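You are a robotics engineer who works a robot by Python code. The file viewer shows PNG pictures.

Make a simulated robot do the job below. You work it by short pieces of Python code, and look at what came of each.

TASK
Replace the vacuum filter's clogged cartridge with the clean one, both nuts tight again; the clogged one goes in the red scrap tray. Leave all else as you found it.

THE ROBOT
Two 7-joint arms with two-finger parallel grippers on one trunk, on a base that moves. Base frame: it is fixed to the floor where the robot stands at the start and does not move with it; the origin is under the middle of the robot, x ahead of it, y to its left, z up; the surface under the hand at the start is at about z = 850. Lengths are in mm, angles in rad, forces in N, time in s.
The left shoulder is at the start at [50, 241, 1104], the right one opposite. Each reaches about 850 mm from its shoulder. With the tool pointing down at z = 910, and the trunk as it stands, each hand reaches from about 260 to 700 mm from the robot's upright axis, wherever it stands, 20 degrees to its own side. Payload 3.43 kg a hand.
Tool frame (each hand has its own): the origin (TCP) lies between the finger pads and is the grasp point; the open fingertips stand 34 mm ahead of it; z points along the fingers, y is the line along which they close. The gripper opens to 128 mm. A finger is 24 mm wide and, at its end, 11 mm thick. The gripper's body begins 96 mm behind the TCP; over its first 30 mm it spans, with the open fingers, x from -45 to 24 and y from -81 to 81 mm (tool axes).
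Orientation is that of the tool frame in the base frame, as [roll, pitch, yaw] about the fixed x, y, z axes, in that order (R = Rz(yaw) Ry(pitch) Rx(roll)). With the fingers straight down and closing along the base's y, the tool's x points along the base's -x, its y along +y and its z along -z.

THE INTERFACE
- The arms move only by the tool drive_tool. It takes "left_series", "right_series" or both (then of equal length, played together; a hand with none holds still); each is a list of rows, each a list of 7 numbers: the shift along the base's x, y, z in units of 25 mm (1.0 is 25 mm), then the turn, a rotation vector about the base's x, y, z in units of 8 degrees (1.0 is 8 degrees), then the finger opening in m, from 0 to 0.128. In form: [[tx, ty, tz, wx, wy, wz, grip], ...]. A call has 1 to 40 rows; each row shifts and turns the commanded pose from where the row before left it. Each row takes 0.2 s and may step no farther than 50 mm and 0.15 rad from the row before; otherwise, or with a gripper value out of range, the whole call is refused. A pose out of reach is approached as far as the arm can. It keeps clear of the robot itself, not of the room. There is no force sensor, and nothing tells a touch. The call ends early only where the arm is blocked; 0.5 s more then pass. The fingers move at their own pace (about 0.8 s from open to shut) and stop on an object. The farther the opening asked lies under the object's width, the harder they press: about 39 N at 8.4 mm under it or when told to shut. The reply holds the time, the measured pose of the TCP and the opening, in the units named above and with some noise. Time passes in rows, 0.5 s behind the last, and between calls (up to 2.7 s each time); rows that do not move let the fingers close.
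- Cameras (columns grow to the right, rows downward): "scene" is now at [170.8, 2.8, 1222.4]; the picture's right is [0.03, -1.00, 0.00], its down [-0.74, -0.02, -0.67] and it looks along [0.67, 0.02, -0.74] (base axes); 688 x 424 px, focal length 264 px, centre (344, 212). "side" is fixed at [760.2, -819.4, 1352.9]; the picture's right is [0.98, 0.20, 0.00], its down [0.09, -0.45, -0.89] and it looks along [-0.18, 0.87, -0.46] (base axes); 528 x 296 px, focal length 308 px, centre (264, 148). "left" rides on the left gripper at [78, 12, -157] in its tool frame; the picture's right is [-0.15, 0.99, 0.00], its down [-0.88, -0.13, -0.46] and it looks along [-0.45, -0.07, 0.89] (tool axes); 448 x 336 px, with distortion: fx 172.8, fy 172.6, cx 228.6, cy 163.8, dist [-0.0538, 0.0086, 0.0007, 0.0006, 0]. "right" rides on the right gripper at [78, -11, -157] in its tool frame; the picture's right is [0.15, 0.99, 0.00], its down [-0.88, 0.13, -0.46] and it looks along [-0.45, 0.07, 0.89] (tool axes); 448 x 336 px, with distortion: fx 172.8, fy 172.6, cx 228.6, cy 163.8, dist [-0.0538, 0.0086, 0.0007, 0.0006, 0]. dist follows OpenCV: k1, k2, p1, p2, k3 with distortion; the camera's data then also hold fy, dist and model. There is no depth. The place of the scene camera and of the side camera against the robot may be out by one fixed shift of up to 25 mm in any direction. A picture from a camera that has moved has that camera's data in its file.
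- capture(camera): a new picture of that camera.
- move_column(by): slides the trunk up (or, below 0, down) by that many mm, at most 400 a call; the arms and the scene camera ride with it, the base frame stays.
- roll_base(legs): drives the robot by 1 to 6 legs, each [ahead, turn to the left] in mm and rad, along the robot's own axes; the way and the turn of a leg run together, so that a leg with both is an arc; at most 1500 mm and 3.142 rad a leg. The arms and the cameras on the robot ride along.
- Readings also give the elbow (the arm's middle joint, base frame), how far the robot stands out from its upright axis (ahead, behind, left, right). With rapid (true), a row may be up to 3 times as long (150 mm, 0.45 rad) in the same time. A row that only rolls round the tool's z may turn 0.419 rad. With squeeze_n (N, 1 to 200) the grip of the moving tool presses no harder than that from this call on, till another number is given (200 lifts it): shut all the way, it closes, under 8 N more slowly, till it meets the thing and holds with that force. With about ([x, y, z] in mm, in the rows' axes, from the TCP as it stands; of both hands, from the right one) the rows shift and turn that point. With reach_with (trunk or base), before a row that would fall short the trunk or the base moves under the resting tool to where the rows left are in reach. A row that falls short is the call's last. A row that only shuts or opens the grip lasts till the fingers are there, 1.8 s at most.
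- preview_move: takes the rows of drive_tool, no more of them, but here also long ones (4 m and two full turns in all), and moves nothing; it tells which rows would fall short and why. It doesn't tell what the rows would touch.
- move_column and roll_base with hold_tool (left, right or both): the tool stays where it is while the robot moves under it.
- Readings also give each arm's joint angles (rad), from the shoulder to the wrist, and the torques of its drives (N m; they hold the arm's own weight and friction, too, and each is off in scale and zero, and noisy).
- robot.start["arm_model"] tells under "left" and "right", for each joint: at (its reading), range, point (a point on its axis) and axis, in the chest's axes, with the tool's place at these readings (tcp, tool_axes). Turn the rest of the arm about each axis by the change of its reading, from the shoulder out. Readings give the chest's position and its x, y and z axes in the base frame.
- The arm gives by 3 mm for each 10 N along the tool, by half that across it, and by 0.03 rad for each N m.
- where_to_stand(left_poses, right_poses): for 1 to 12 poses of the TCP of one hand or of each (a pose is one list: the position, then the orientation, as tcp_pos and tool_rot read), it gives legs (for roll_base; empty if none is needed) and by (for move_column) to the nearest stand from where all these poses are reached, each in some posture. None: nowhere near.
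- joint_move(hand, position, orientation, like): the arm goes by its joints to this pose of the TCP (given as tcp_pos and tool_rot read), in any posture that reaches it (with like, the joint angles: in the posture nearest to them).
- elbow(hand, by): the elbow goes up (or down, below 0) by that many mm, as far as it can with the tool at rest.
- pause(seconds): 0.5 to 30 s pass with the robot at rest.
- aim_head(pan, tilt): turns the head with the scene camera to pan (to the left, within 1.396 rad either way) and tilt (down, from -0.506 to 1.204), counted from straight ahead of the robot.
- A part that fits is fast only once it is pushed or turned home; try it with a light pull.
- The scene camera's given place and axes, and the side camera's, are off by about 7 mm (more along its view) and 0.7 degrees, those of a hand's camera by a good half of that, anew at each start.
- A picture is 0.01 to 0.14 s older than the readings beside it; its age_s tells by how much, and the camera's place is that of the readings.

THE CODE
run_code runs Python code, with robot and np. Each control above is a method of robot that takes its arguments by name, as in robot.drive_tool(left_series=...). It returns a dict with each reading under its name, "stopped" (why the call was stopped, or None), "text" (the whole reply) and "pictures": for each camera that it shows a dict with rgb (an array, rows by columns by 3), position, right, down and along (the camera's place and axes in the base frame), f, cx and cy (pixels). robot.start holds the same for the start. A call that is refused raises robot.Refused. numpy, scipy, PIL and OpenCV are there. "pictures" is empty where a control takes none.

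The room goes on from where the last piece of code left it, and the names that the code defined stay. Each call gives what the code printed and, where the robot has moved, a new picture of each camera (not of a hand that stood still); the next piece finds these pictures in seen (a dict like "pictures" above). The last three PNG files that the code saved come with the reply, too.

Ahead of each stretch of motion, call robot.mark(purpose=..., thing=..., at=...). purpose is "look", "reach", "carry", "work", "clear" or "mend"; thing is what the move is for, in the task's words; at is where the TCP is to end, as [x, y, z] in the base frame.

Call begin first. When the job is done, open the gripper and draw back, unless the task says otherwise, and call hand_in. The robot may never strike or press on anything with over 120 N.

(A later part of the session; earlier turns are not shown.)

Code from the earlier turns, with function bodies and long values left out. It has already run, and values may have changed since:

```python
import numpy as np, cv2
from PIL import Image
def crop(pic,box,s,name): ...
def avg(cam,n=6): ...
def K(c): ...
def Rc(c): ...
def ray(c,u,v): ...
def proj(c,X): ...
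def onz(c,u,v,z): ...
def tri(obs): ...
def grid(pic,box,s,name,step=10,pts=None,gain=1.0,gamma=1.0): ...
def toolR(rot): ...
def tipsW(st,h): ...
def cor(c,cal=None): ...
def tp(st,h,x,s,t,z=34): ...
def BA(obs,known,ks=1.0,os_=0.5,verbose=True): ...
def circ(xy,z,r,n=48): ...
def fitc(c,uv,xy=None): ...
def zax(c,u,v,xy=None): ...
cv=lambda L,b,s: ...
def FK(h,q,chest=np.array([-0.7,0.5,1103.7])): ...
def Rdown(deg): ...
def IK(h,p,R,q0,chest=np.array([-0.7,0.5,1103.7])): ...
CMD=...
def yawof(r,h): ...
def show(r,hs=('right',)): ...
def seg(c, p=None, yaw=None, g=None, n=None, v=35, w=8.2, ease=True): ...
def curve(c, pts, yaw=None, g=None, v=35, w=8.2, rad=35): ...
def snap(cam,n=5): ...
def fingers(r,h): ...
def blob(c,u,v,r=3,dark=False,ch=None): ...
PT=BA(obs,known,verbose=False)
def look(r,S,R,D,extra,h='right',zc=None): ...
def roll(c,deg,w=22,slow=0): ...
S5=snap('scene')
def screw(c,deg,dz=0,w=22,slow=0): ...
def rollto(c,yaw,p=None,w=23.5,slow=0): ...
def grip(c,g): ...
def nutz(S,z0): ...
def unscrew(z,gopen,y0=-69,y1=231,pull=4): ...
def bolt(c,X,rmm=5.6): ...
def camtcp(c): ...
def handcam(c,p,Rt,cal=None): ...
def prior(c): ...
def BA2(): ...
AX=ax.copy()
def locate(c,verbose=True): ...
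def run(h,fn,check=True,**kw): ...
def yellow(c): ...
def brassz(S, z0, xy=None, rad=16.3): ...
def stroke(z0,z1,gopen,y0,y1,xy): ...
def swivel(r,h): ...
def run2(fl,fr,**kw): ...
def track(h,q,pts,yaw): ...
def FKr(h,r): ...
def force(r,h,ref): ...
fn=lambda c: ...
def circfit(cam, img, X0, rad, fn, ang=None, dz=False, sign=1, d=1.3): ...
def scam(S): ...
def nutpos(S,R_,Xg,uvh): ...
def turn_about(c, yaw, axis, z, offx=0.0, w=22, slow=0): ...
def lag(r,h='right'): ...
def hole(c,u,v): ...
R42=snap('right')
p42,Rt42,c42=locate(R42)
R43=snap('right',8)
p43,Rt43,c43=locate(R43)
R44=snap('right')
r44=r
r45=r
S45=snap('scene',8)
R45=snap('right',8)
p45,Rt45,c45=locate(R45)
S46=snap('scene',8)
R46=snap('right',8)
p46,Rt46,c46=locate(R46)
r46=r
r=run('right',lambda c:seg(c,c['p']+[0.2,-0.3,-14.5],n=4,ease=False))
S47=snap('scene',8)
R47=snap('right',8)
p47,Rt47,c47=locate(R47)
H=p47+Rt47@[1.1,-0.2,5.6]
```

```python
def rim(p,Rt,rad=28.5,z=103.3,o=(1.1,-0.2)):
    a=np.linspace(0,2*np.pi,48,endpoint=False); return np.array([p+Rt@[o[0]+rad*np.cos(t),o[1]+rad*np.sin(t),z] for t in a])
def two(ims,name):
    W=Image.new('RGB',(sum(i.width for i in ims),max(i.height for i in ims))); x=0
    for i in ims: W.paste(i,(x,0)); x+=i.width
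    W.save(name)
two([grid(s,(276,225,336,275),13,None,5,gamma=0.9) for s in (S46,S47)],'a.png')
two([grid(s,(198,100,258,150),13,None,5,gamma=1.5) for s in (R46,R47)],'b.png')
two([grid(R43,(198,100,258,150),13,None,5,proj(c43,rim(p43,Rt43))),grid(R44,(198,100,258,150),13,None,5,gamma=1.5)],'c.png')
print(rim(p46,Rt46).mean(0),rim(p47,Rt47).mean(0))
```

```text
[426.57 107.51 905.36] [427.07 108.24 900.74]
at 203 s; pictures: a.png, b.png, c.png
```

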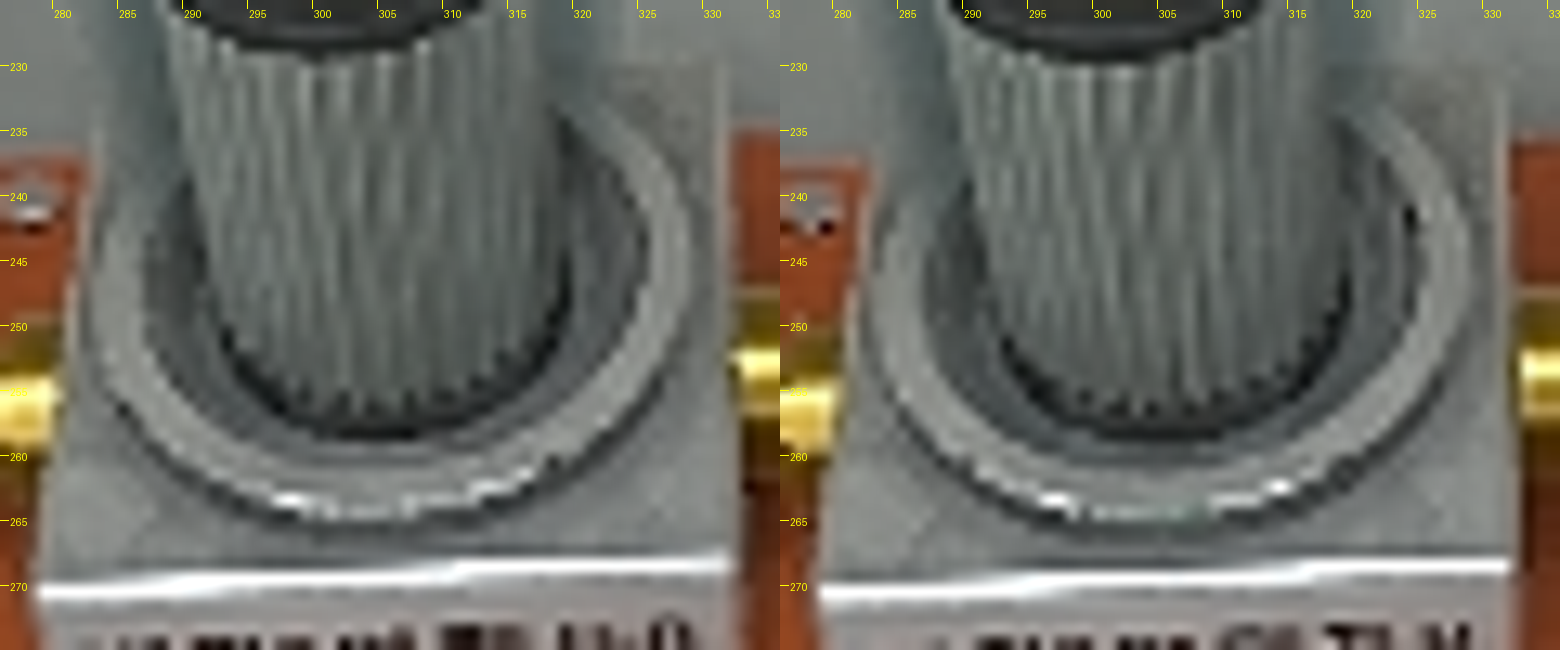

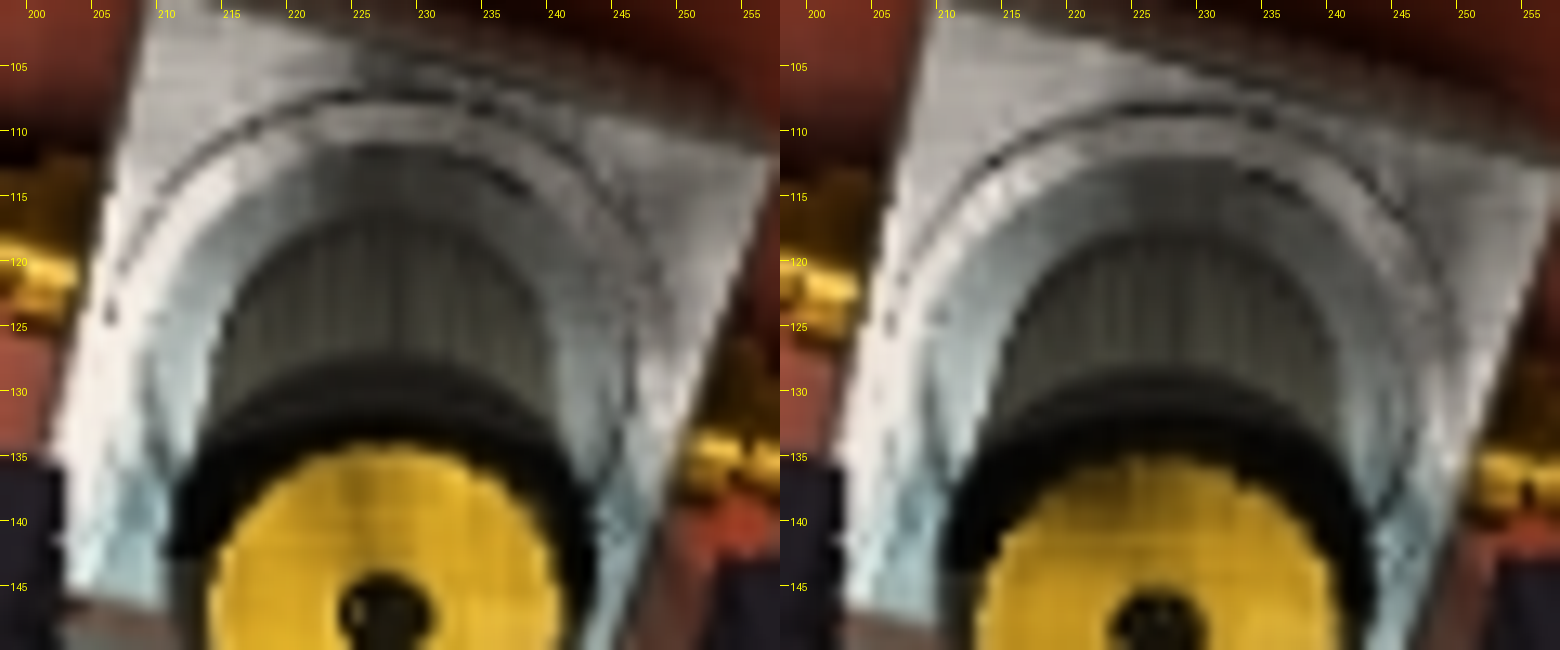

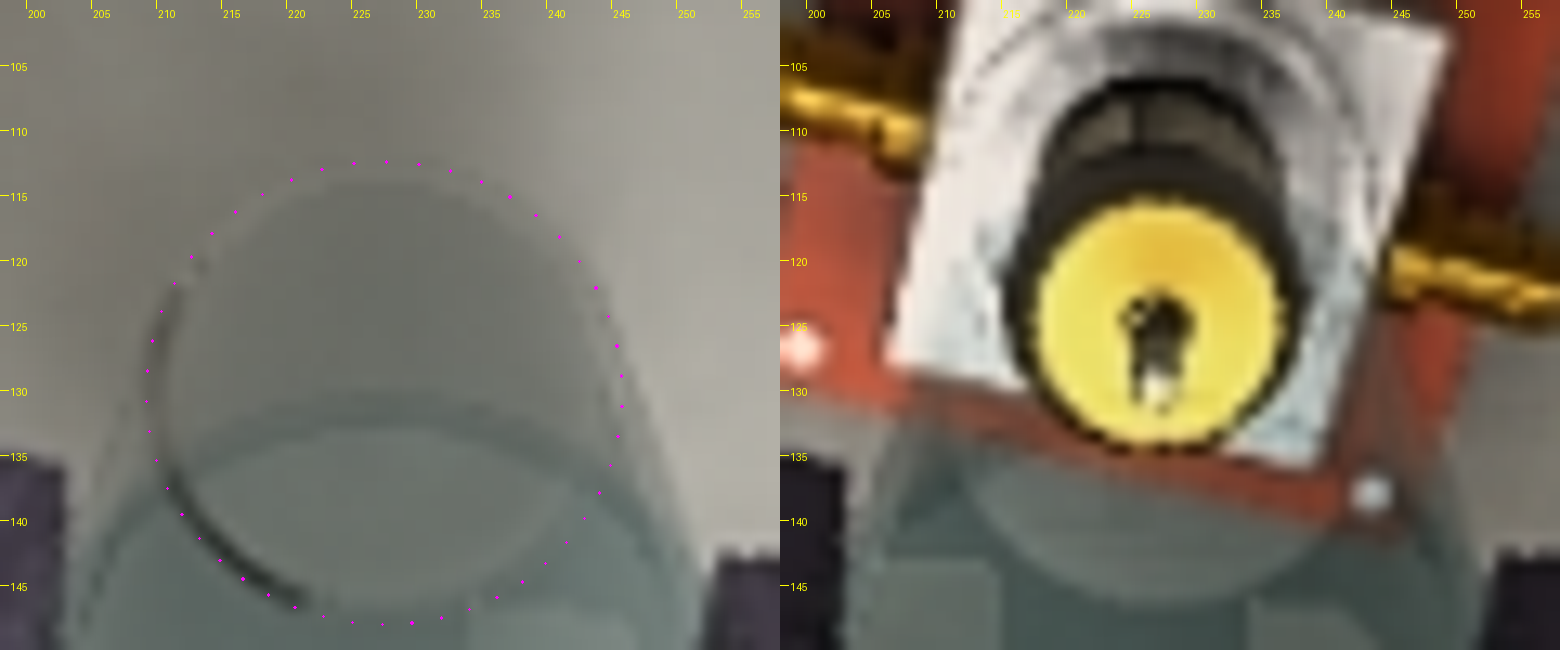

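```python
robot.mark(purpose="mend",thing="bowl",at=[425.8,107.1,997.5])
def fn(c):
    a=seg(c,c['p']+[0,-0.8,11.5],n=2,ease=False); a[1][3]=-0.55/8
    return a+seg(c,c['p']+[0,0,-6.5],n=3,ease=False)
r=run('right',fn); print(force(r,'right',r46))
S48=snap('scene',8);R48=snap('right',8);p48,Rt48,c48=locate(R48); print(rim(p48,Rt48).mean(0))
look(r,S48,None,None,[circ(AX,994.3,28.5),[[*AX,1005.8]]],zc=[*AX,950])
two([grid(s,(276,225,336,275),13,None,5,gamma=0.9) for s in (S47,S48)],'b.png')
```

```text
right t 204.2 stop None pos [426.4, 106.5, 998.6] err [ 0.1 -2.9  0.1] yaw -159.9/-160.0 tilt [ 0.09 -0.74] g 57.4
   q [1.92, -0.096, -1.595, 1.22, 1.913, -1.648, -2.129] tq [12.53, 2.77, 4.84, -2.48, -0.26, 0.31, 0.02] chest [1.0, 0.0, 1104.8]
   !! right joints allow a turn about the tool's z of: [4.538, -0.873]
[-0.47 -1.31  0.53]
located [425.61 107.04 998.85] prior [426.02 107.36 998.79] tilt [ 0.11 -0.74] bolts 2 res 0.04
[426.77 106.28 895.56]
at 204 s; pictures: scene, right, side, a.png, b.png
```

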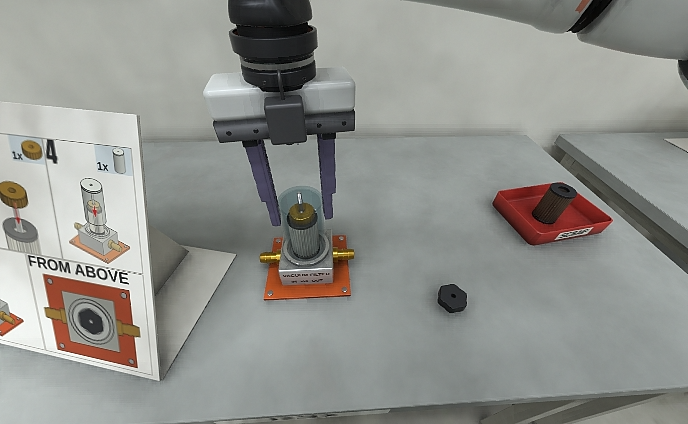

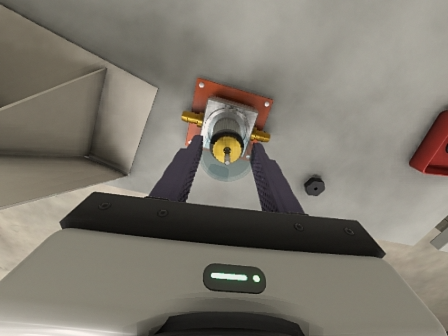

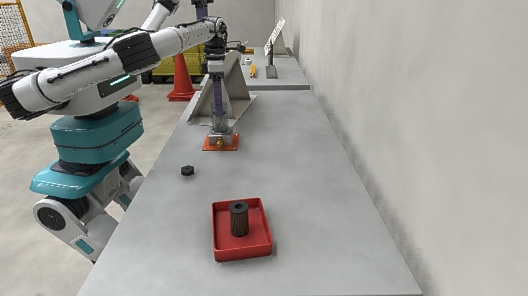

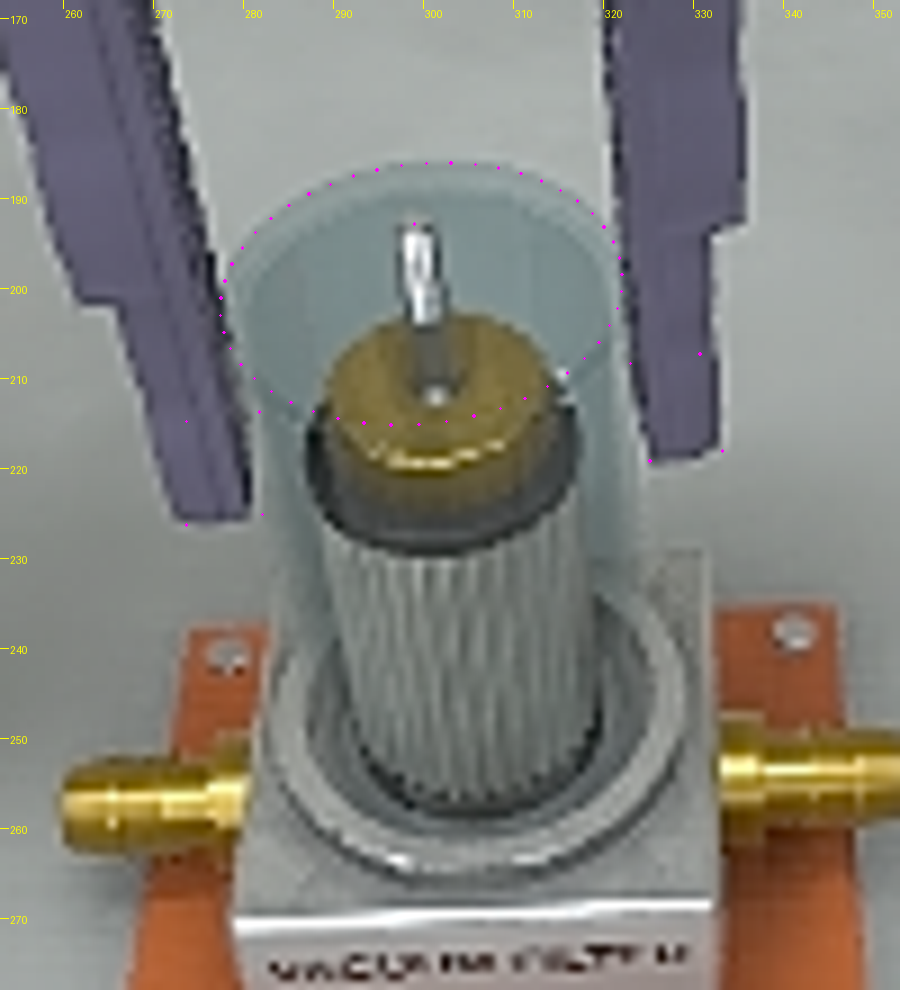

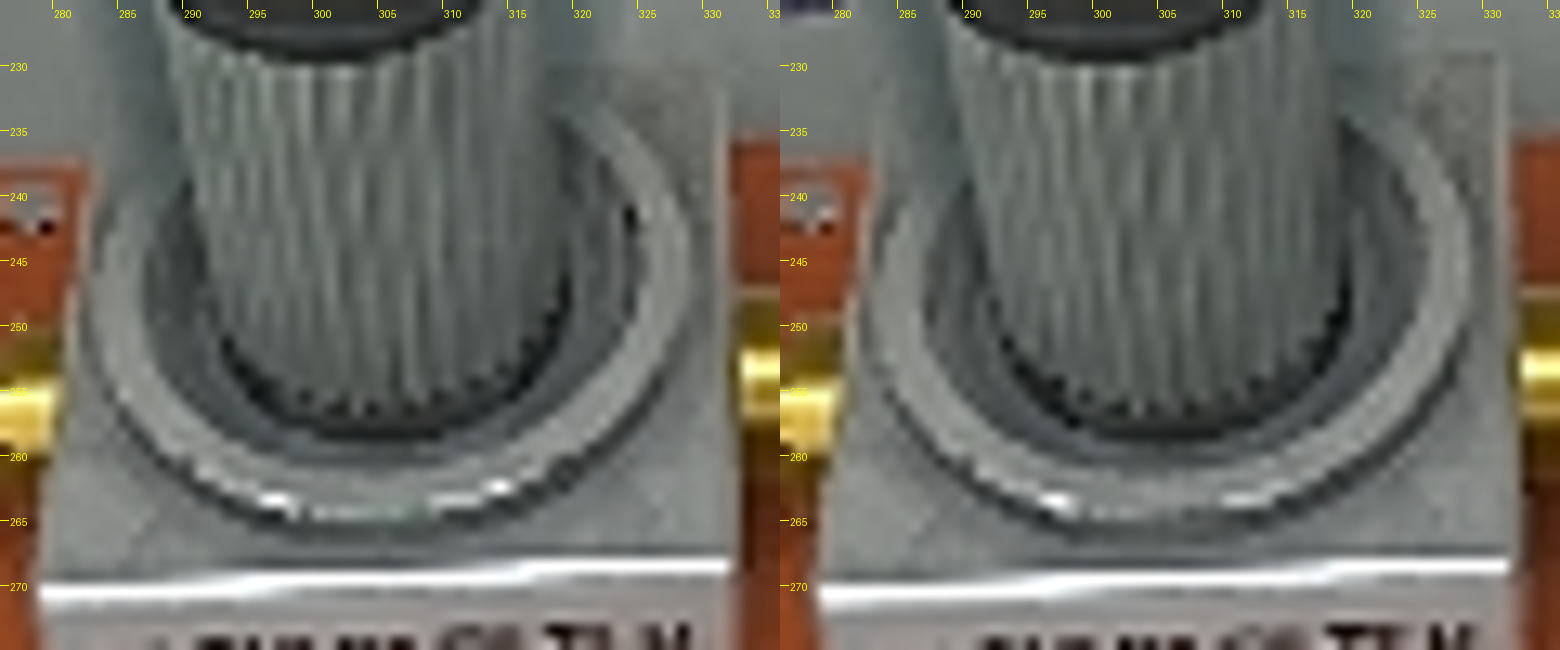

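```python
robot.mark(purpose="work",thing="bowl",at=[425.8,107.1,997.5])
def fn(c):
    a=seg(c,c['p']+[0,0,-4.5],n=2,ease=False); a[0][3]=0.55/8; return a
r=run('right',fn); print(force(r,'right',r46))
S49=snap('scene',8);R49=snap('right',8);p49,Rt49,c49=locate(R49); print(rim(p49,Rt49).mean(0))
look(r,S49,None,None,[circ(AX,994.3,28.5),[[*AX,1005.8]]],zc=[*AX,950])
# black nut: place and flats
uv=blob(S49,*proj(cor(S49),PT['nuttab'])[0],3,True); NT,res=tri([(cor(S49),*uv),(c43,*blob(R43,*proj(c43,PT['nuttab'])[0],3,True)),(c42,*blob(R42,*proj(c42,PT['nuttab'])[0],3,True))]); print(NT,np.round(res,1).tolist())
a=np.radians(np.arange(0,360,60)+171+90+30); grid(S49,(425,270,480,325),14,'b.png',5,proj(cor(S49),np.c_[NT[0]+20.5*np.cos(a),NT[1]+20.5*np.sin(a),np.full(6,869.2)]),gamma=0.7)
```

```text
right t 204.8 stop None pos [425.9, 107.3, 997.3] err [-0.4 -2.1  3.3] yaw -160.1/-160.0 tilt [ 0.22 -0.44] g 57.4
   q [1.915, -0.093, -1.593, 1.227, 1.908, -1.641, -2.126] tq [8.96, 1.52, 3.19, -2.06, 0.01, 0.79, -0.08] chest [-1.5, -0.2, 1105.4]
   !! right joints allow a turn about the tool's z of: [4.538, -0.873]
[ 0.08  0.87 -8.07]
located [425.34 107.33 997.63] prior [425.66 107.83 997.65] tilt [ 0.27 -0.48] bolts 2 res 0.08
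[426.79 107.03 894.33]
[ 397.32 -116.11  868.91] [[-0.2, -0.1], [0.1, -0.1], [0.1, -0.1]]
at 205 s; pictures: scene, side, a.png, b.png
```

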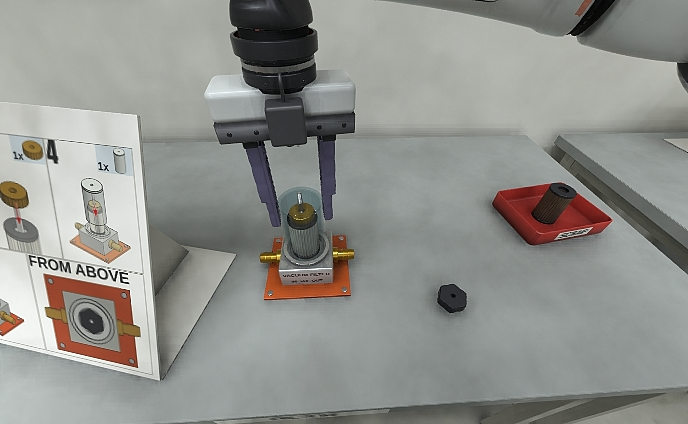

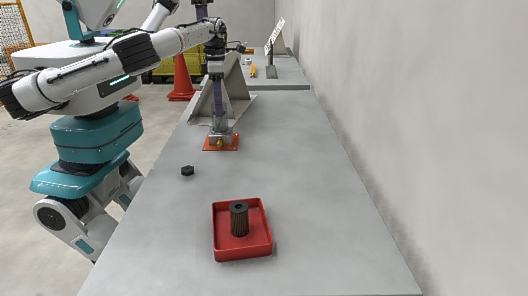

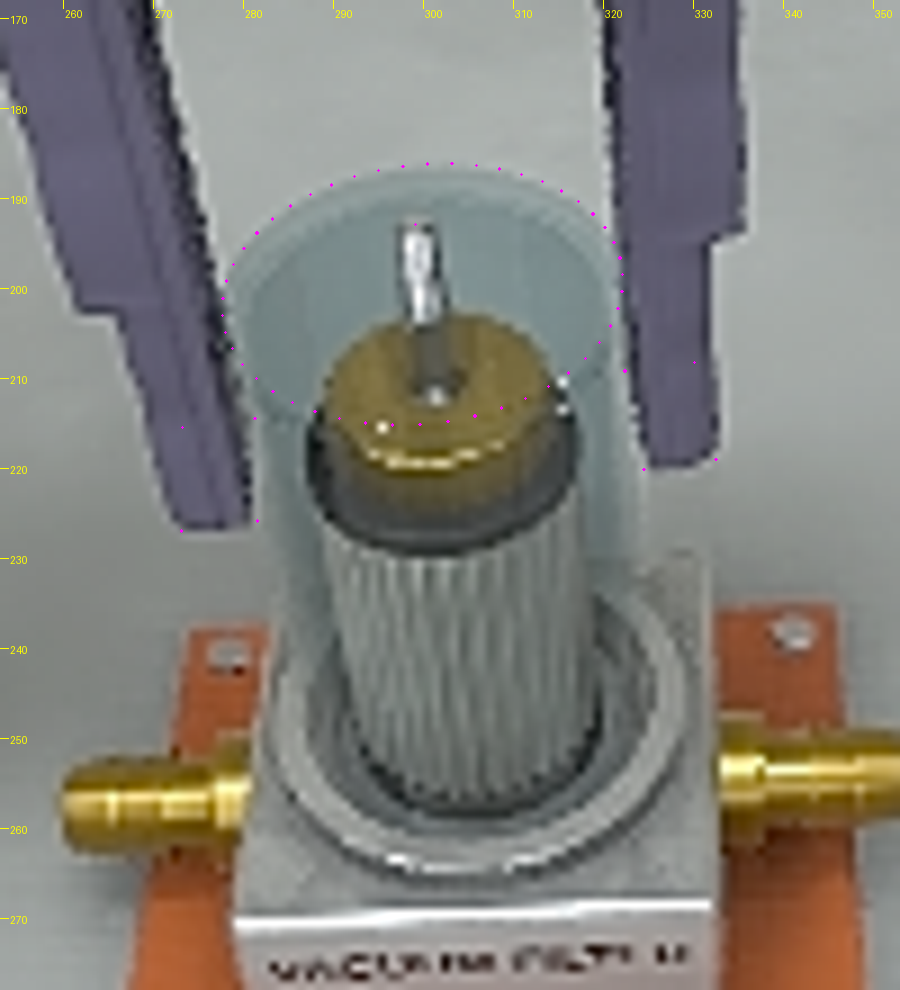

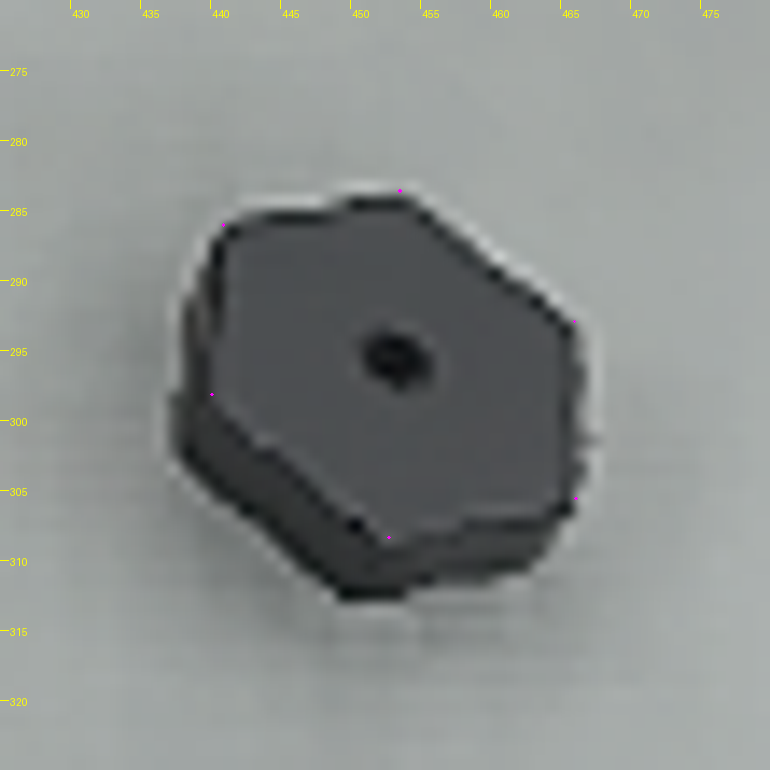

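```python
robot.mark(purpose="clear",thing="bowl",at=[426,108,1050])
r=run('right',lambda c:seg(c,c['p']+[0,0,2.5],n=1)+grip(c,0.076)+seg(c,[426.3,109,1032],n=2,ease=False))
robot.mark(purpose="reach",thing="black nut",at=[397.3,-116.1,890.3])
r=run('right',lambda c:curve(c,[[426,108,1068],[410,0,1045],[398,-114.3,965],[398,-114.3,910]],yaw=231,g=0.058,v=26,rad=35))
S50=snap('scene');R50=snap('right');p50,Rt50,c50=locate(R50)
Xn=onz(c50,*blob(R50,*proj(c50,NT)[0],4,True),869.1); print('nut',Xn,'d',Xn[:2]-p50[:2])
grid(R50,(185,105,275,185),10,'a.png',10,proj(c50,np.vstack([circ(Xn,869.1,20.5),[Xn]])),gamma=0.8)
grid(S50,(265,175,345,275),10,'b.png',10,proj(cor(S50),np.vstack([circ(AX,994.3,28.5),[[*AX,1005.8]]])),gamma=0.9)
```

```text
right t 206.2 stop None pos [426.5, 106.1, 1034.2] err [ 0.2 -2.9  2.2] yaw -160.1/-160.0 tilt [0.18 0.16] g 76.7
   q [1.96, -0.096, -1.539, 1.178, 1.932, -1.705, -2.147] tq [12.78, 2.13, 4.51, -2.93, -0.21, 0.23, 0.01] chest [-1.1, -0.1, 1105.2]
   !! right joints allow a turn about the tool's z of: [4.538, -0.873]
right t 209.2 stop None pos [398.0, -116.4, 914.6] err [ 0.  -2.1  4.6] yaw -129.2/-129.0 tilt [ 0.04 -0.18] g 58.4
   q [1.74, 0.665, -1.613, 1.998, 1.716, -1.578, -2.662] tq [11.05, 0.06, 5.12, -1.15, -0.33, 0.39, 0.07] chest [-1.0, -0.1, 1105.8]
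   !! right joints allow a turn about the tool's z of: [5.76, -0.349]
located [ 396.78 -116.9   913.78] prior [ 396.84 -116.72  913.84] tilt [-0.   -0.24] bolts 1 res 0.02
nut [ 396.74 -116.74  869.1 ] d [-0.04  0.16]
at 209 s; pictures: scene, right, side, a.png, b.png
```

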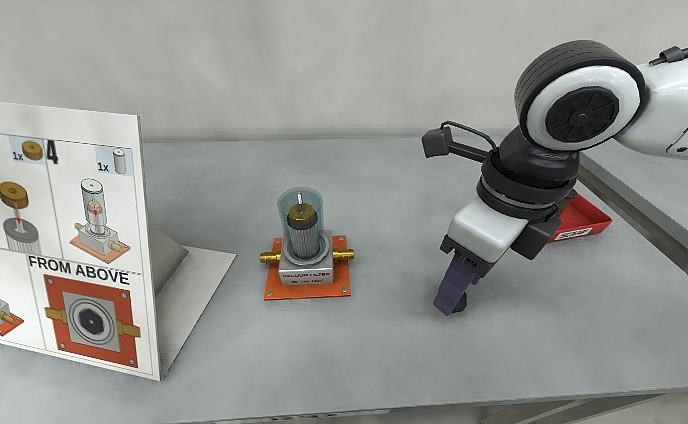

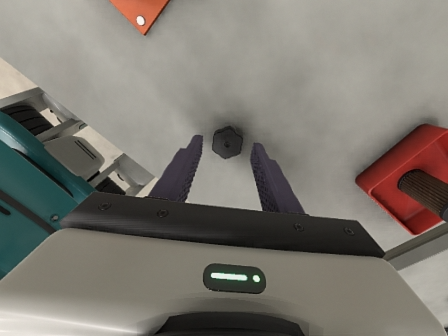

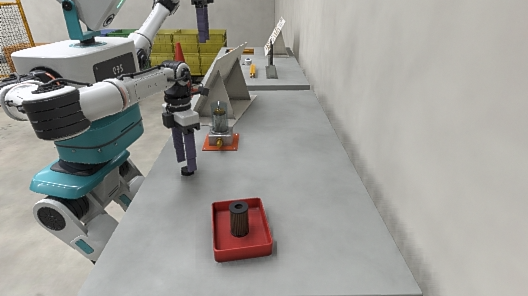

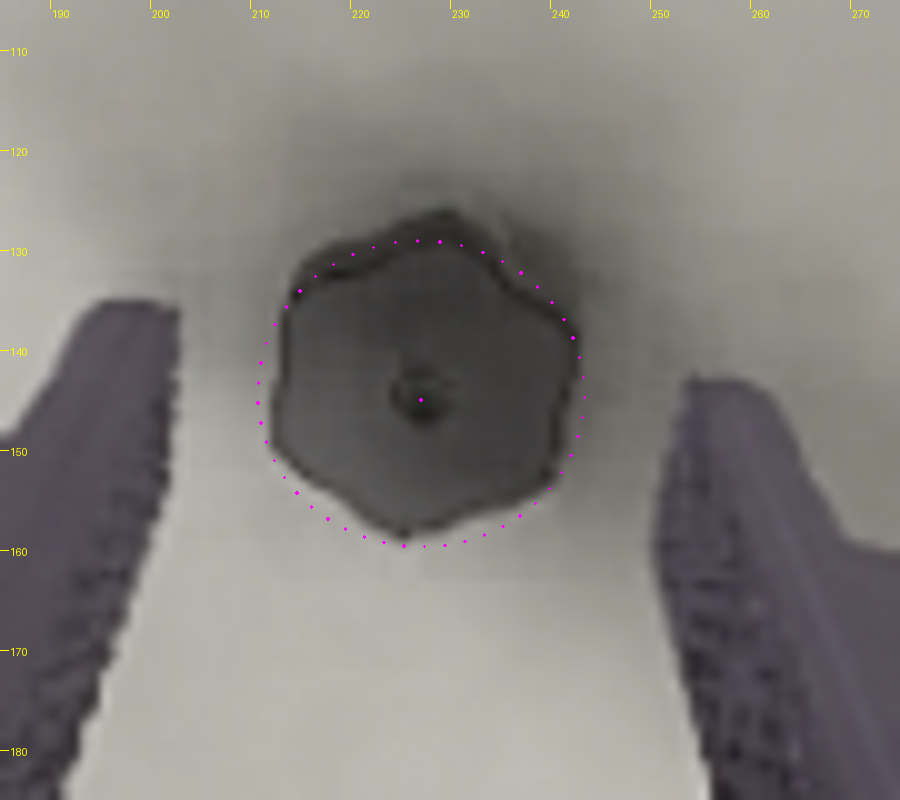

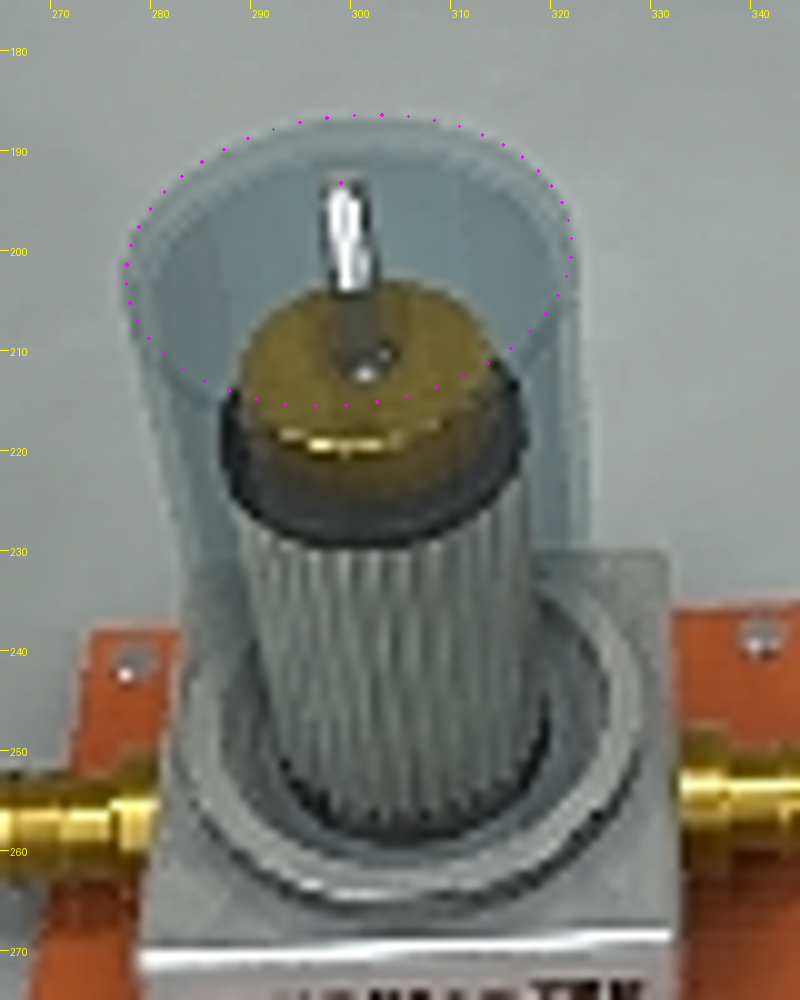

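```python
r=run('right',lambda c:seg(c,c['p']+[0,0.3,-23.0],n=4)+grip(c,0.0),squeeze_n=200)
R51=snap('right',8);p51,Rt51,c51=locate(R51); uvn=blob(R51,227,152,4,True)
NBK=Rt51.T@(onz(c51,*uvn,869.1)-p51); print('nut in tool',NBK,uvn)
off=(Rdown(231)@[NBK[0],0,0])[:2]; T0=AX-off+[0.2,2.3]; print(T0)
robot.mark(purpose="carry",thing="black nut",at=[426.8,107.5,1039.5])
r=run('right',lambda c:curve(c,[[398,-114,980],[415,25,1070],[*T0,1072],[*T0,1051]],v=24,rad=30))
S52=snap('scene',8);R52=snap('right',8);D52=snap('side');r52=r
pz=prior(R52)[0][2]; uvn=blob(R52,227,152,4,True); print(uvn)
X,p,Rt,c52=nutpos(S52,R52,[*AX,pz-NBK[2]],uvn)
look(r,S52,R52,D52,[circ(AX,X[2],20.5),[[*AX,1005.8],[*AX,X[2]]]],zc=[*AX,1015])
```

```text
right t 211.7 stop None pos [397.8, -117.0, 888.3] err [-0.2 -3.   1.3] yaw -129.3/-129.0 tilt [ 0.04 -0.18] g 40.8
   q [1.688, 0.663, -1.642, 2.007, 1.653, -1.538, -2.653] tq [11.19, -0.42, 5.15, -1.12, -0.21, 0.29, 0.02] chest [-0.0, 0.5, 1104.6]
   !! right joints allow a turn about the tool's z of: [5.934, -0.349]
located [ 396.69 -116.37  887.86] prior [ 396.66 -116.37  887.87] tilt [ 0.02 -0.24] bolts 1 res 0.0
nut in tool [-1.47  0.05 18.76] (226.97315582714972, 154.7082060235705)
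[427.93 110.99]
right t 215.2 stop None pos [427.6, 108.3, 1051.1] err [-0.33 -2.69  0.1 ] yaw -129.3/-129.0 tilt [-0.   -0.15] g 40.8
   q [1.976, -0.127, -1.508, 1.11, 1.93, -1.756, -2.707] tq [12.12, 2.28, 4.42, -2.91, -0.27, 0.26, -0.03] chest [-0.0, 0.4, 1104.6]
   !! right joints allow a turn about the tool's z of: [4.887, -0.349]
(227.28744219139097, 153.44302146329895)
located [ 426.3   109.16 1051.36] prior [ 426.87  108.84 1051.24] tilt [-0.01 -0.14] bolts 3 res 0.18
hole [ 426.62  109.58 1033.42] off [-0.18  2.03] [[0.16, -0.05], [-0.15, -0.09]] tool [ 0.56 -0.04 17.94]
at 215 s; pictures: scene, right, side, a.png, b.png, c.png
```

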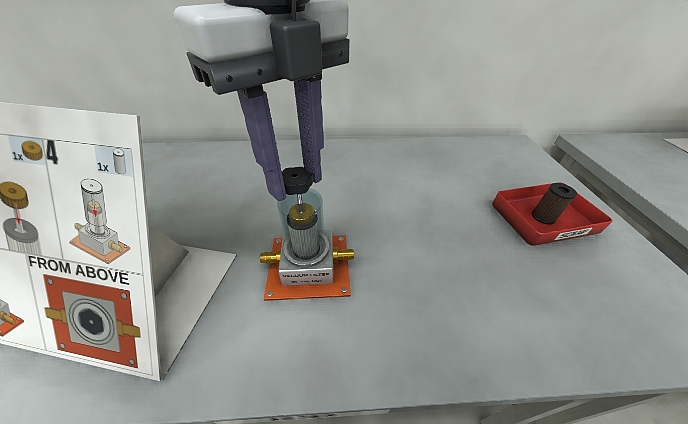

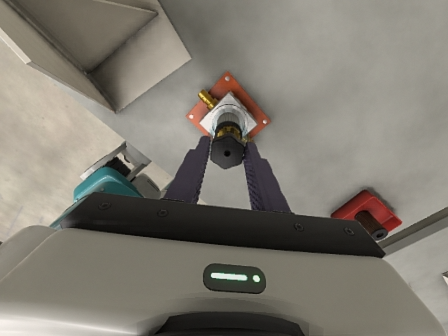

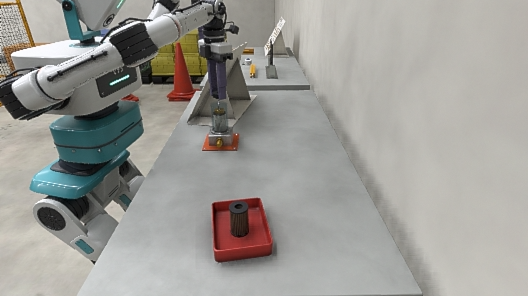

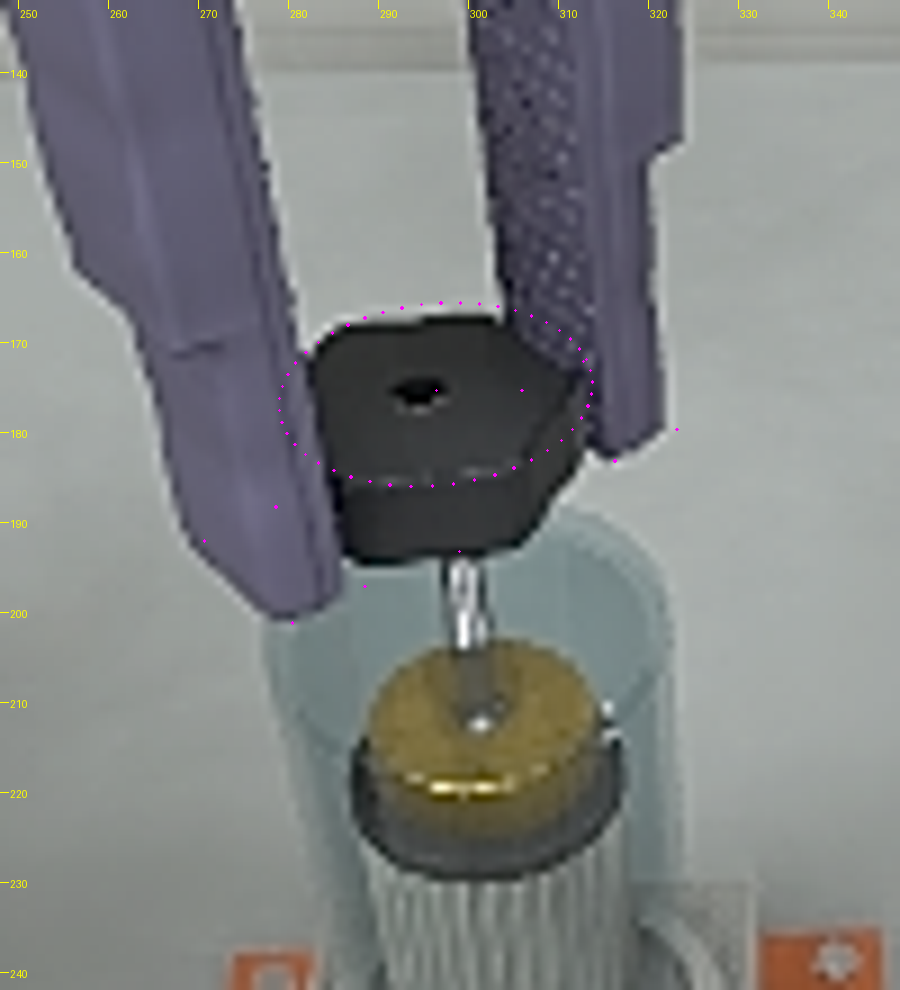

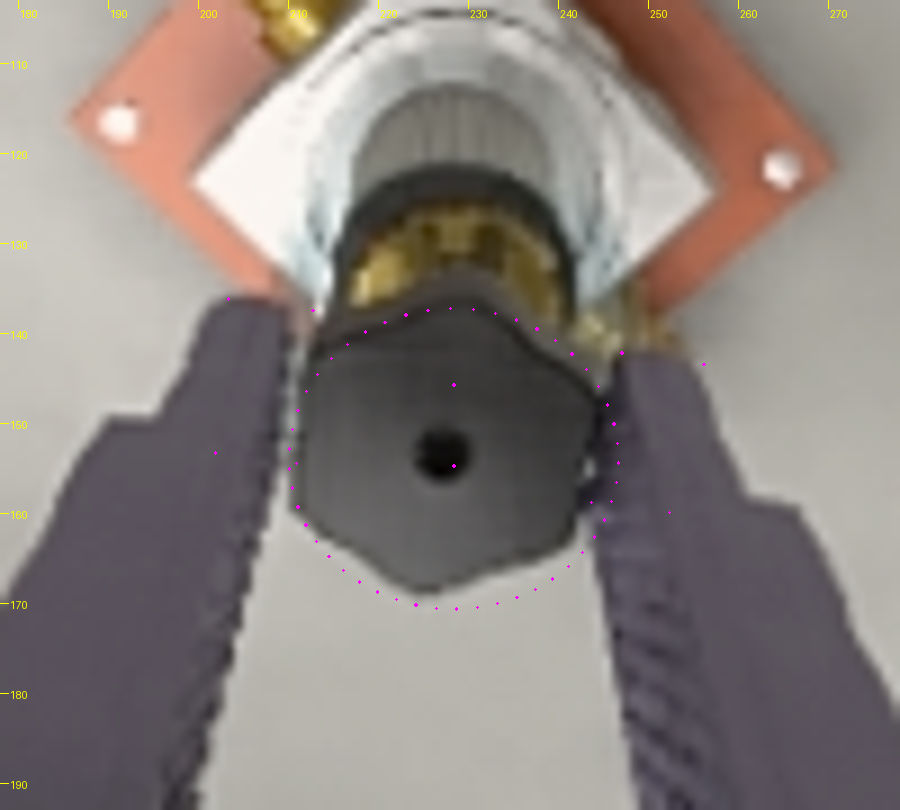

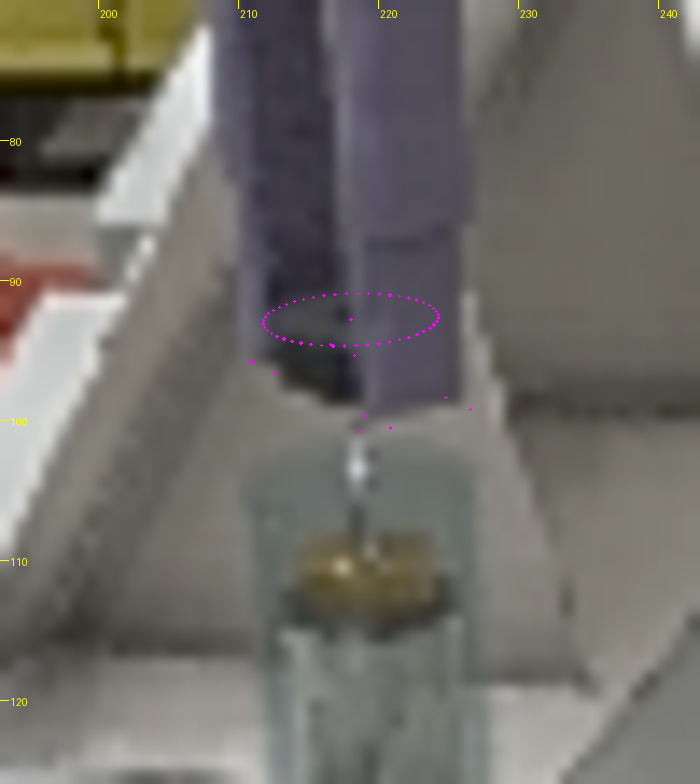

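```python
r=run('right',lambda c:seg(c,c['p']+[0.1,-1.6,-5.5],n=2,ease=False)); r53=r
S53=snap('scene',8);R53=snap('right',8)
X,p,Rt,c53=nutpos(S53,R53,[*AX,1027.9],blob(R53,227,153,4,True))
look(r,S53,None,None,[circ(AX,X[2],20.5),[[*AX,1005.8],[*AX,X[2]]]],zc=[*AX,1015])
```

```text
right t 216.1 stop None pos [428.9, 107.8, 1047.8] err [ 0.87 -1.59  2.3 ] yaw -129.3/-129.0 tilt [ 0.04 -0.18] g 40.8
   q [1.967, -0.122, -1.511, 1.121, 1.923, -1.749, -2.705] tq [12.17, 2.26, 4.24, -2.82, -0.32, 0.21, -0.02] chest [-0.0, 0.5, 1104.6]
   !! right joints allow a turn about the tool's z of: [4.887, -0.349]
located [ 427.16  108.15 1047.01] prior [ 428.2   107.82 1047.12] tilt [ 0.01 -0.19] bolts 3 res 0.12
hole [ 427.31  108.36 1028.49] off [0.51 0.81] [[0.19, -0.06], [-0.17, -0.1]] tool [ 0.3  -0.05 18.52]
at 216 s; pictures: scene, right, side, a.png
```

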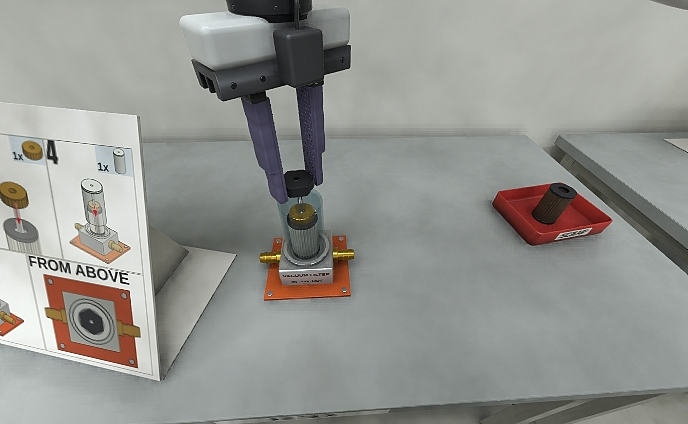

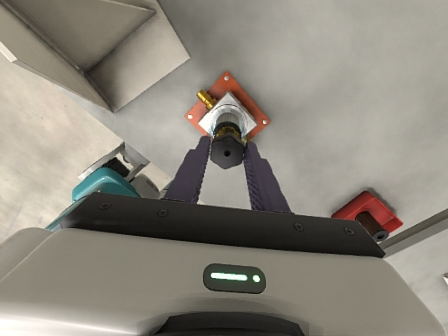

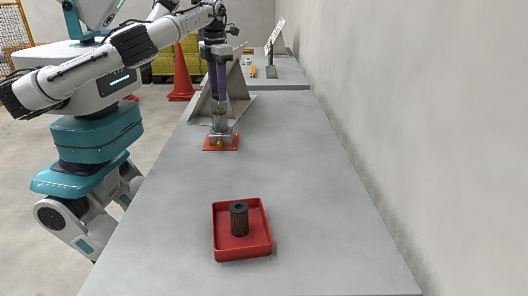

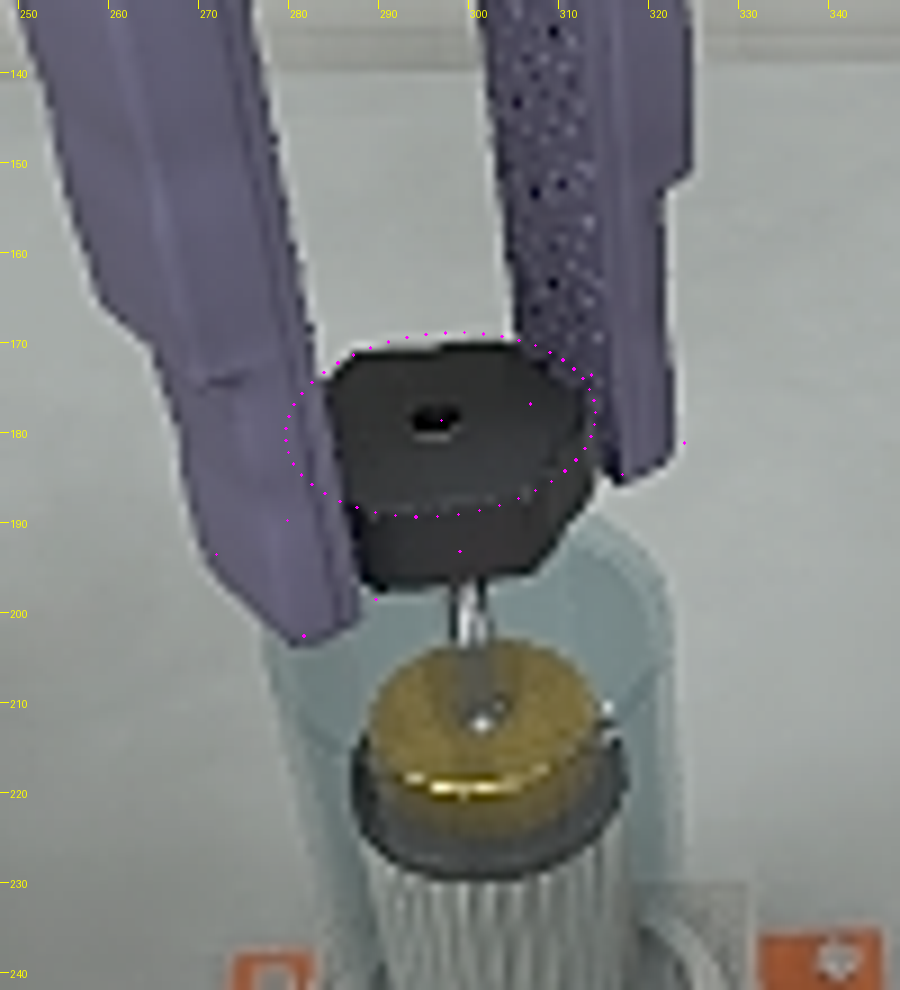

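```python
r=run('right',lambda c:seg(c,c['p']+[-0.3,-0.6,-1.5],n=1)+seg(c,c['p']+[0,0,-5.5],n=2,ease=False)); F=force(r,'right',r53); print(F)
if F[2]>-4:
    r=run('right',lambda c:seg(c,c['p']+[0,0,-5.5],n=2,ease=False)); print(force(r,'right',r53))
S54=snap('scene',8);R54=snap('right',8)
X,p,Rt,c54=nutpos(S54,R54,[*AX,prior(R54)[0][2]-18.3],blob(R54,227,153,4,True))
look(r,S54,None,None,[circ(AX,X[2],20.5),[[*AX,1005.8],[*AX,X[2]]]],zc=[*AX,1010])
```

```text
right t 217.0 stop None pos [426.7, 108.0, 1039.7] err [-1.03 -0.79  1.2 ] yaw -129.3/-129.0 tilt [ 0.04 -0.18] g 40.8
   q [1.955, -0.112, -1.515, 1.148, 1.915, -1.737, -2.693] tq [12.27, 2.67, 4.37, -2.88, -0.13, 0.1, -0.02] chest [-0.0, 0.6, 1104.6]
   !! right joints allow a turn about the tool's z of: [5.061, -0.349]
[-0.22 -0.8   0.63]
right t 217.7 stop None pos [428.0, 106.9, 1035.6] err [ 0.27 -1.89  2.6 ] yaw -129.3/-129.0 tilt [ 0.04 -0.18] g 40.8
   q [1.946, -0.113, -1.517, 1.147, 1.909, -1.735, -2.695] tq [10.67, 2.44, 2.91, -1.92, -0.38, 0.3, 0.05] chest [-0.5, 1.0, 1105.2]
   !! right joints allow a turn about the tool's z of: [5.061, -0.349]
[-0.13 -1.32 -4.03]
located [ 426.81  107.35 1036.34] prior [ 426.83  107.5  1036.14] tilt [ 0.03 -0.26] bolts 3 res 0.11
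hole [ 426.9   107.43 1018.28] off [ 0.1  -0.12] [[0.06, -0.01], [-0.05, -0.03]] tool [ 0.18 -0.03 18.06]
at 218 s; pictures: scene, right, side, a.png
```

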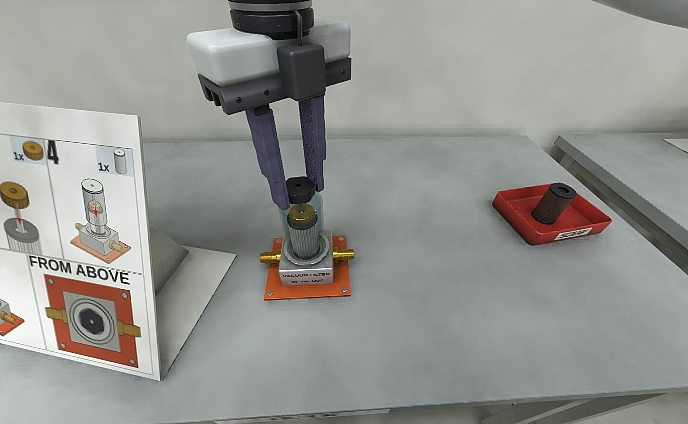

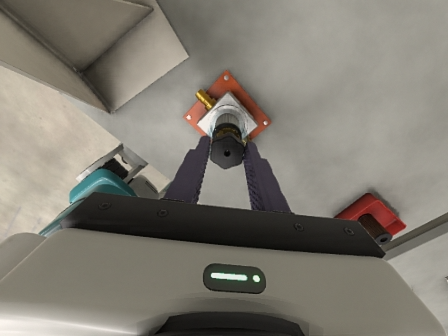

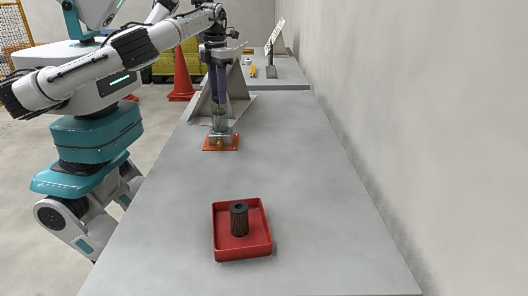

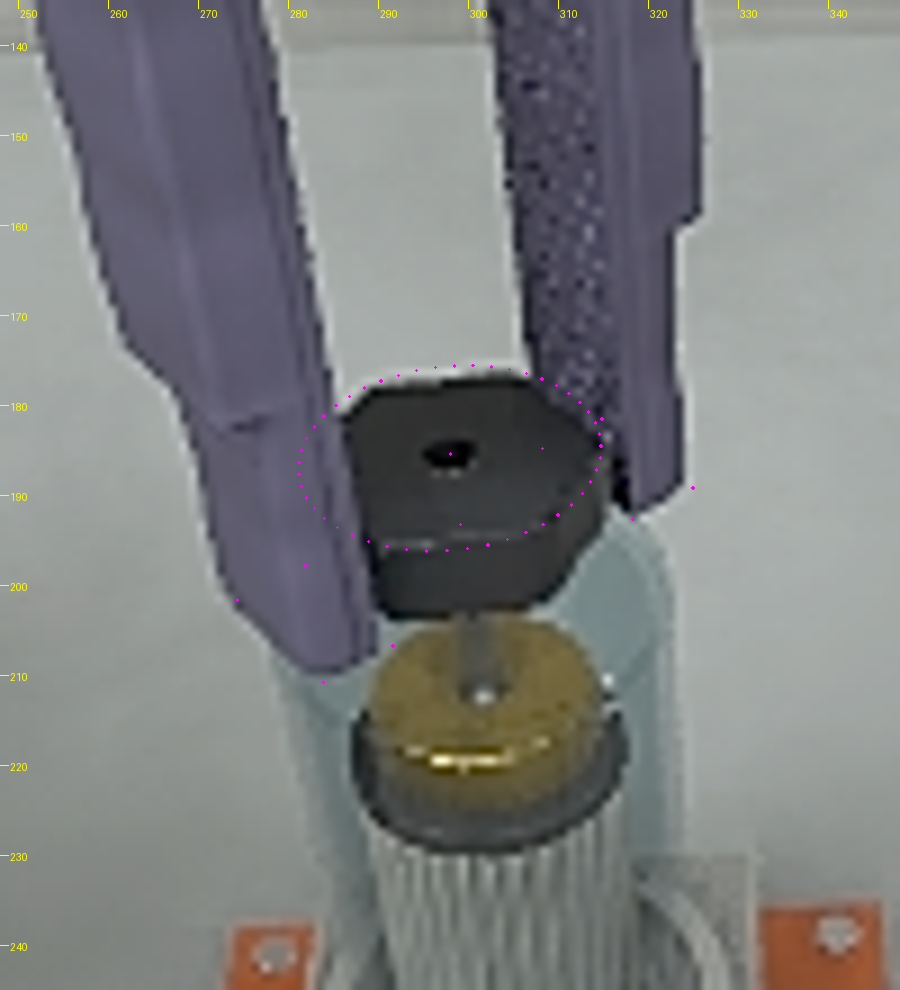

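```python
def blackz(S,z0):
    cs,e=scam(S); u,v=proj(cs,[*AX,z0])[0]; uv=blob(S,u,v,3,True); uv=blob(S,*uv,3,True); return zax(S,uv[0]+e[0],uv[1]+e[1])[2]
print('before',blackz(S54,1018.3),'ref at 120 deg undone',blackz(S5,1014.7))
AC=CMD['right']['p'][:2].copy(); print(CMD['right'])
robot.mark(purpose="work",thing="black nut",at=[426.8,107.5,1035])
r=run('right',lambda c:rollto(c,-69,[*AC,1031.5],w=22,slow=3)); totk=300
r=run('right',lambda c:grip(c,0.054)+rollto(c,231,[*AC,1036.0]))
S=snap('scene',8);Rr=snap('right');p,Rt,cc=locate(Rr); zk=blackz(S,1017.4); print('nut z',zk)
look(r,S,Rr,None,[circ(AX,zk,20.5),[[*AX,zk]]],zc=[*AX,1010])
```

```text
before 1018.3041880171602 ref at 120 deg undone 1014.5510661432903
{'p': array([ 427.73,  108.79, 1033.  ]), 'yaw': 231, 'g': 0.0, 'tilt': array([0., 0.])}
right t 221.3 stop None pos [427.5, 107.6, 1036.2] err [-0.23 -1.19  4.7 ] yaw -69.0/-69.0 tilt [0.16 0.31] g 40.8
   q [2.253, -0.155, -1.967, 1.162, 2.391, -1.456, 2.368] tq [8.88, 3.96, 0.74, -2.77, -0.43, 0.17, 0.08] chest [-0.3, -0.6, 1104.4]
   !! right joints allow a turn about the tool's z of: [0.698, -5.585]
right t 225.0 stop None pos [428.4, 106.9, 1035.7] err [ 0.67 -1.89 -0.3 ] yaw -128.6/-129.0 tilt [-0.08 -0.16] g 53.7
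   q [1.871, -0.113, -1.407, 1.154, 1.799, -1.806, -2.681] tq [12.53, 2.61, 4.75, -1.61, -0.3, 0.34, 0.03] chest [0.4, -0.5, 1104.5]
   !! right joints allow a turn about the tool's z of: [5.934, -0.349]
located [ 427.38  106.23 1035.68] prior [ 427.74  106.69 1035.58] tilt [-0.11 -0.13] bolts 2 res 0.1
nut z 1017.867039813157
at 225 s; pictures: scene, right, side, a.png, b.png
```

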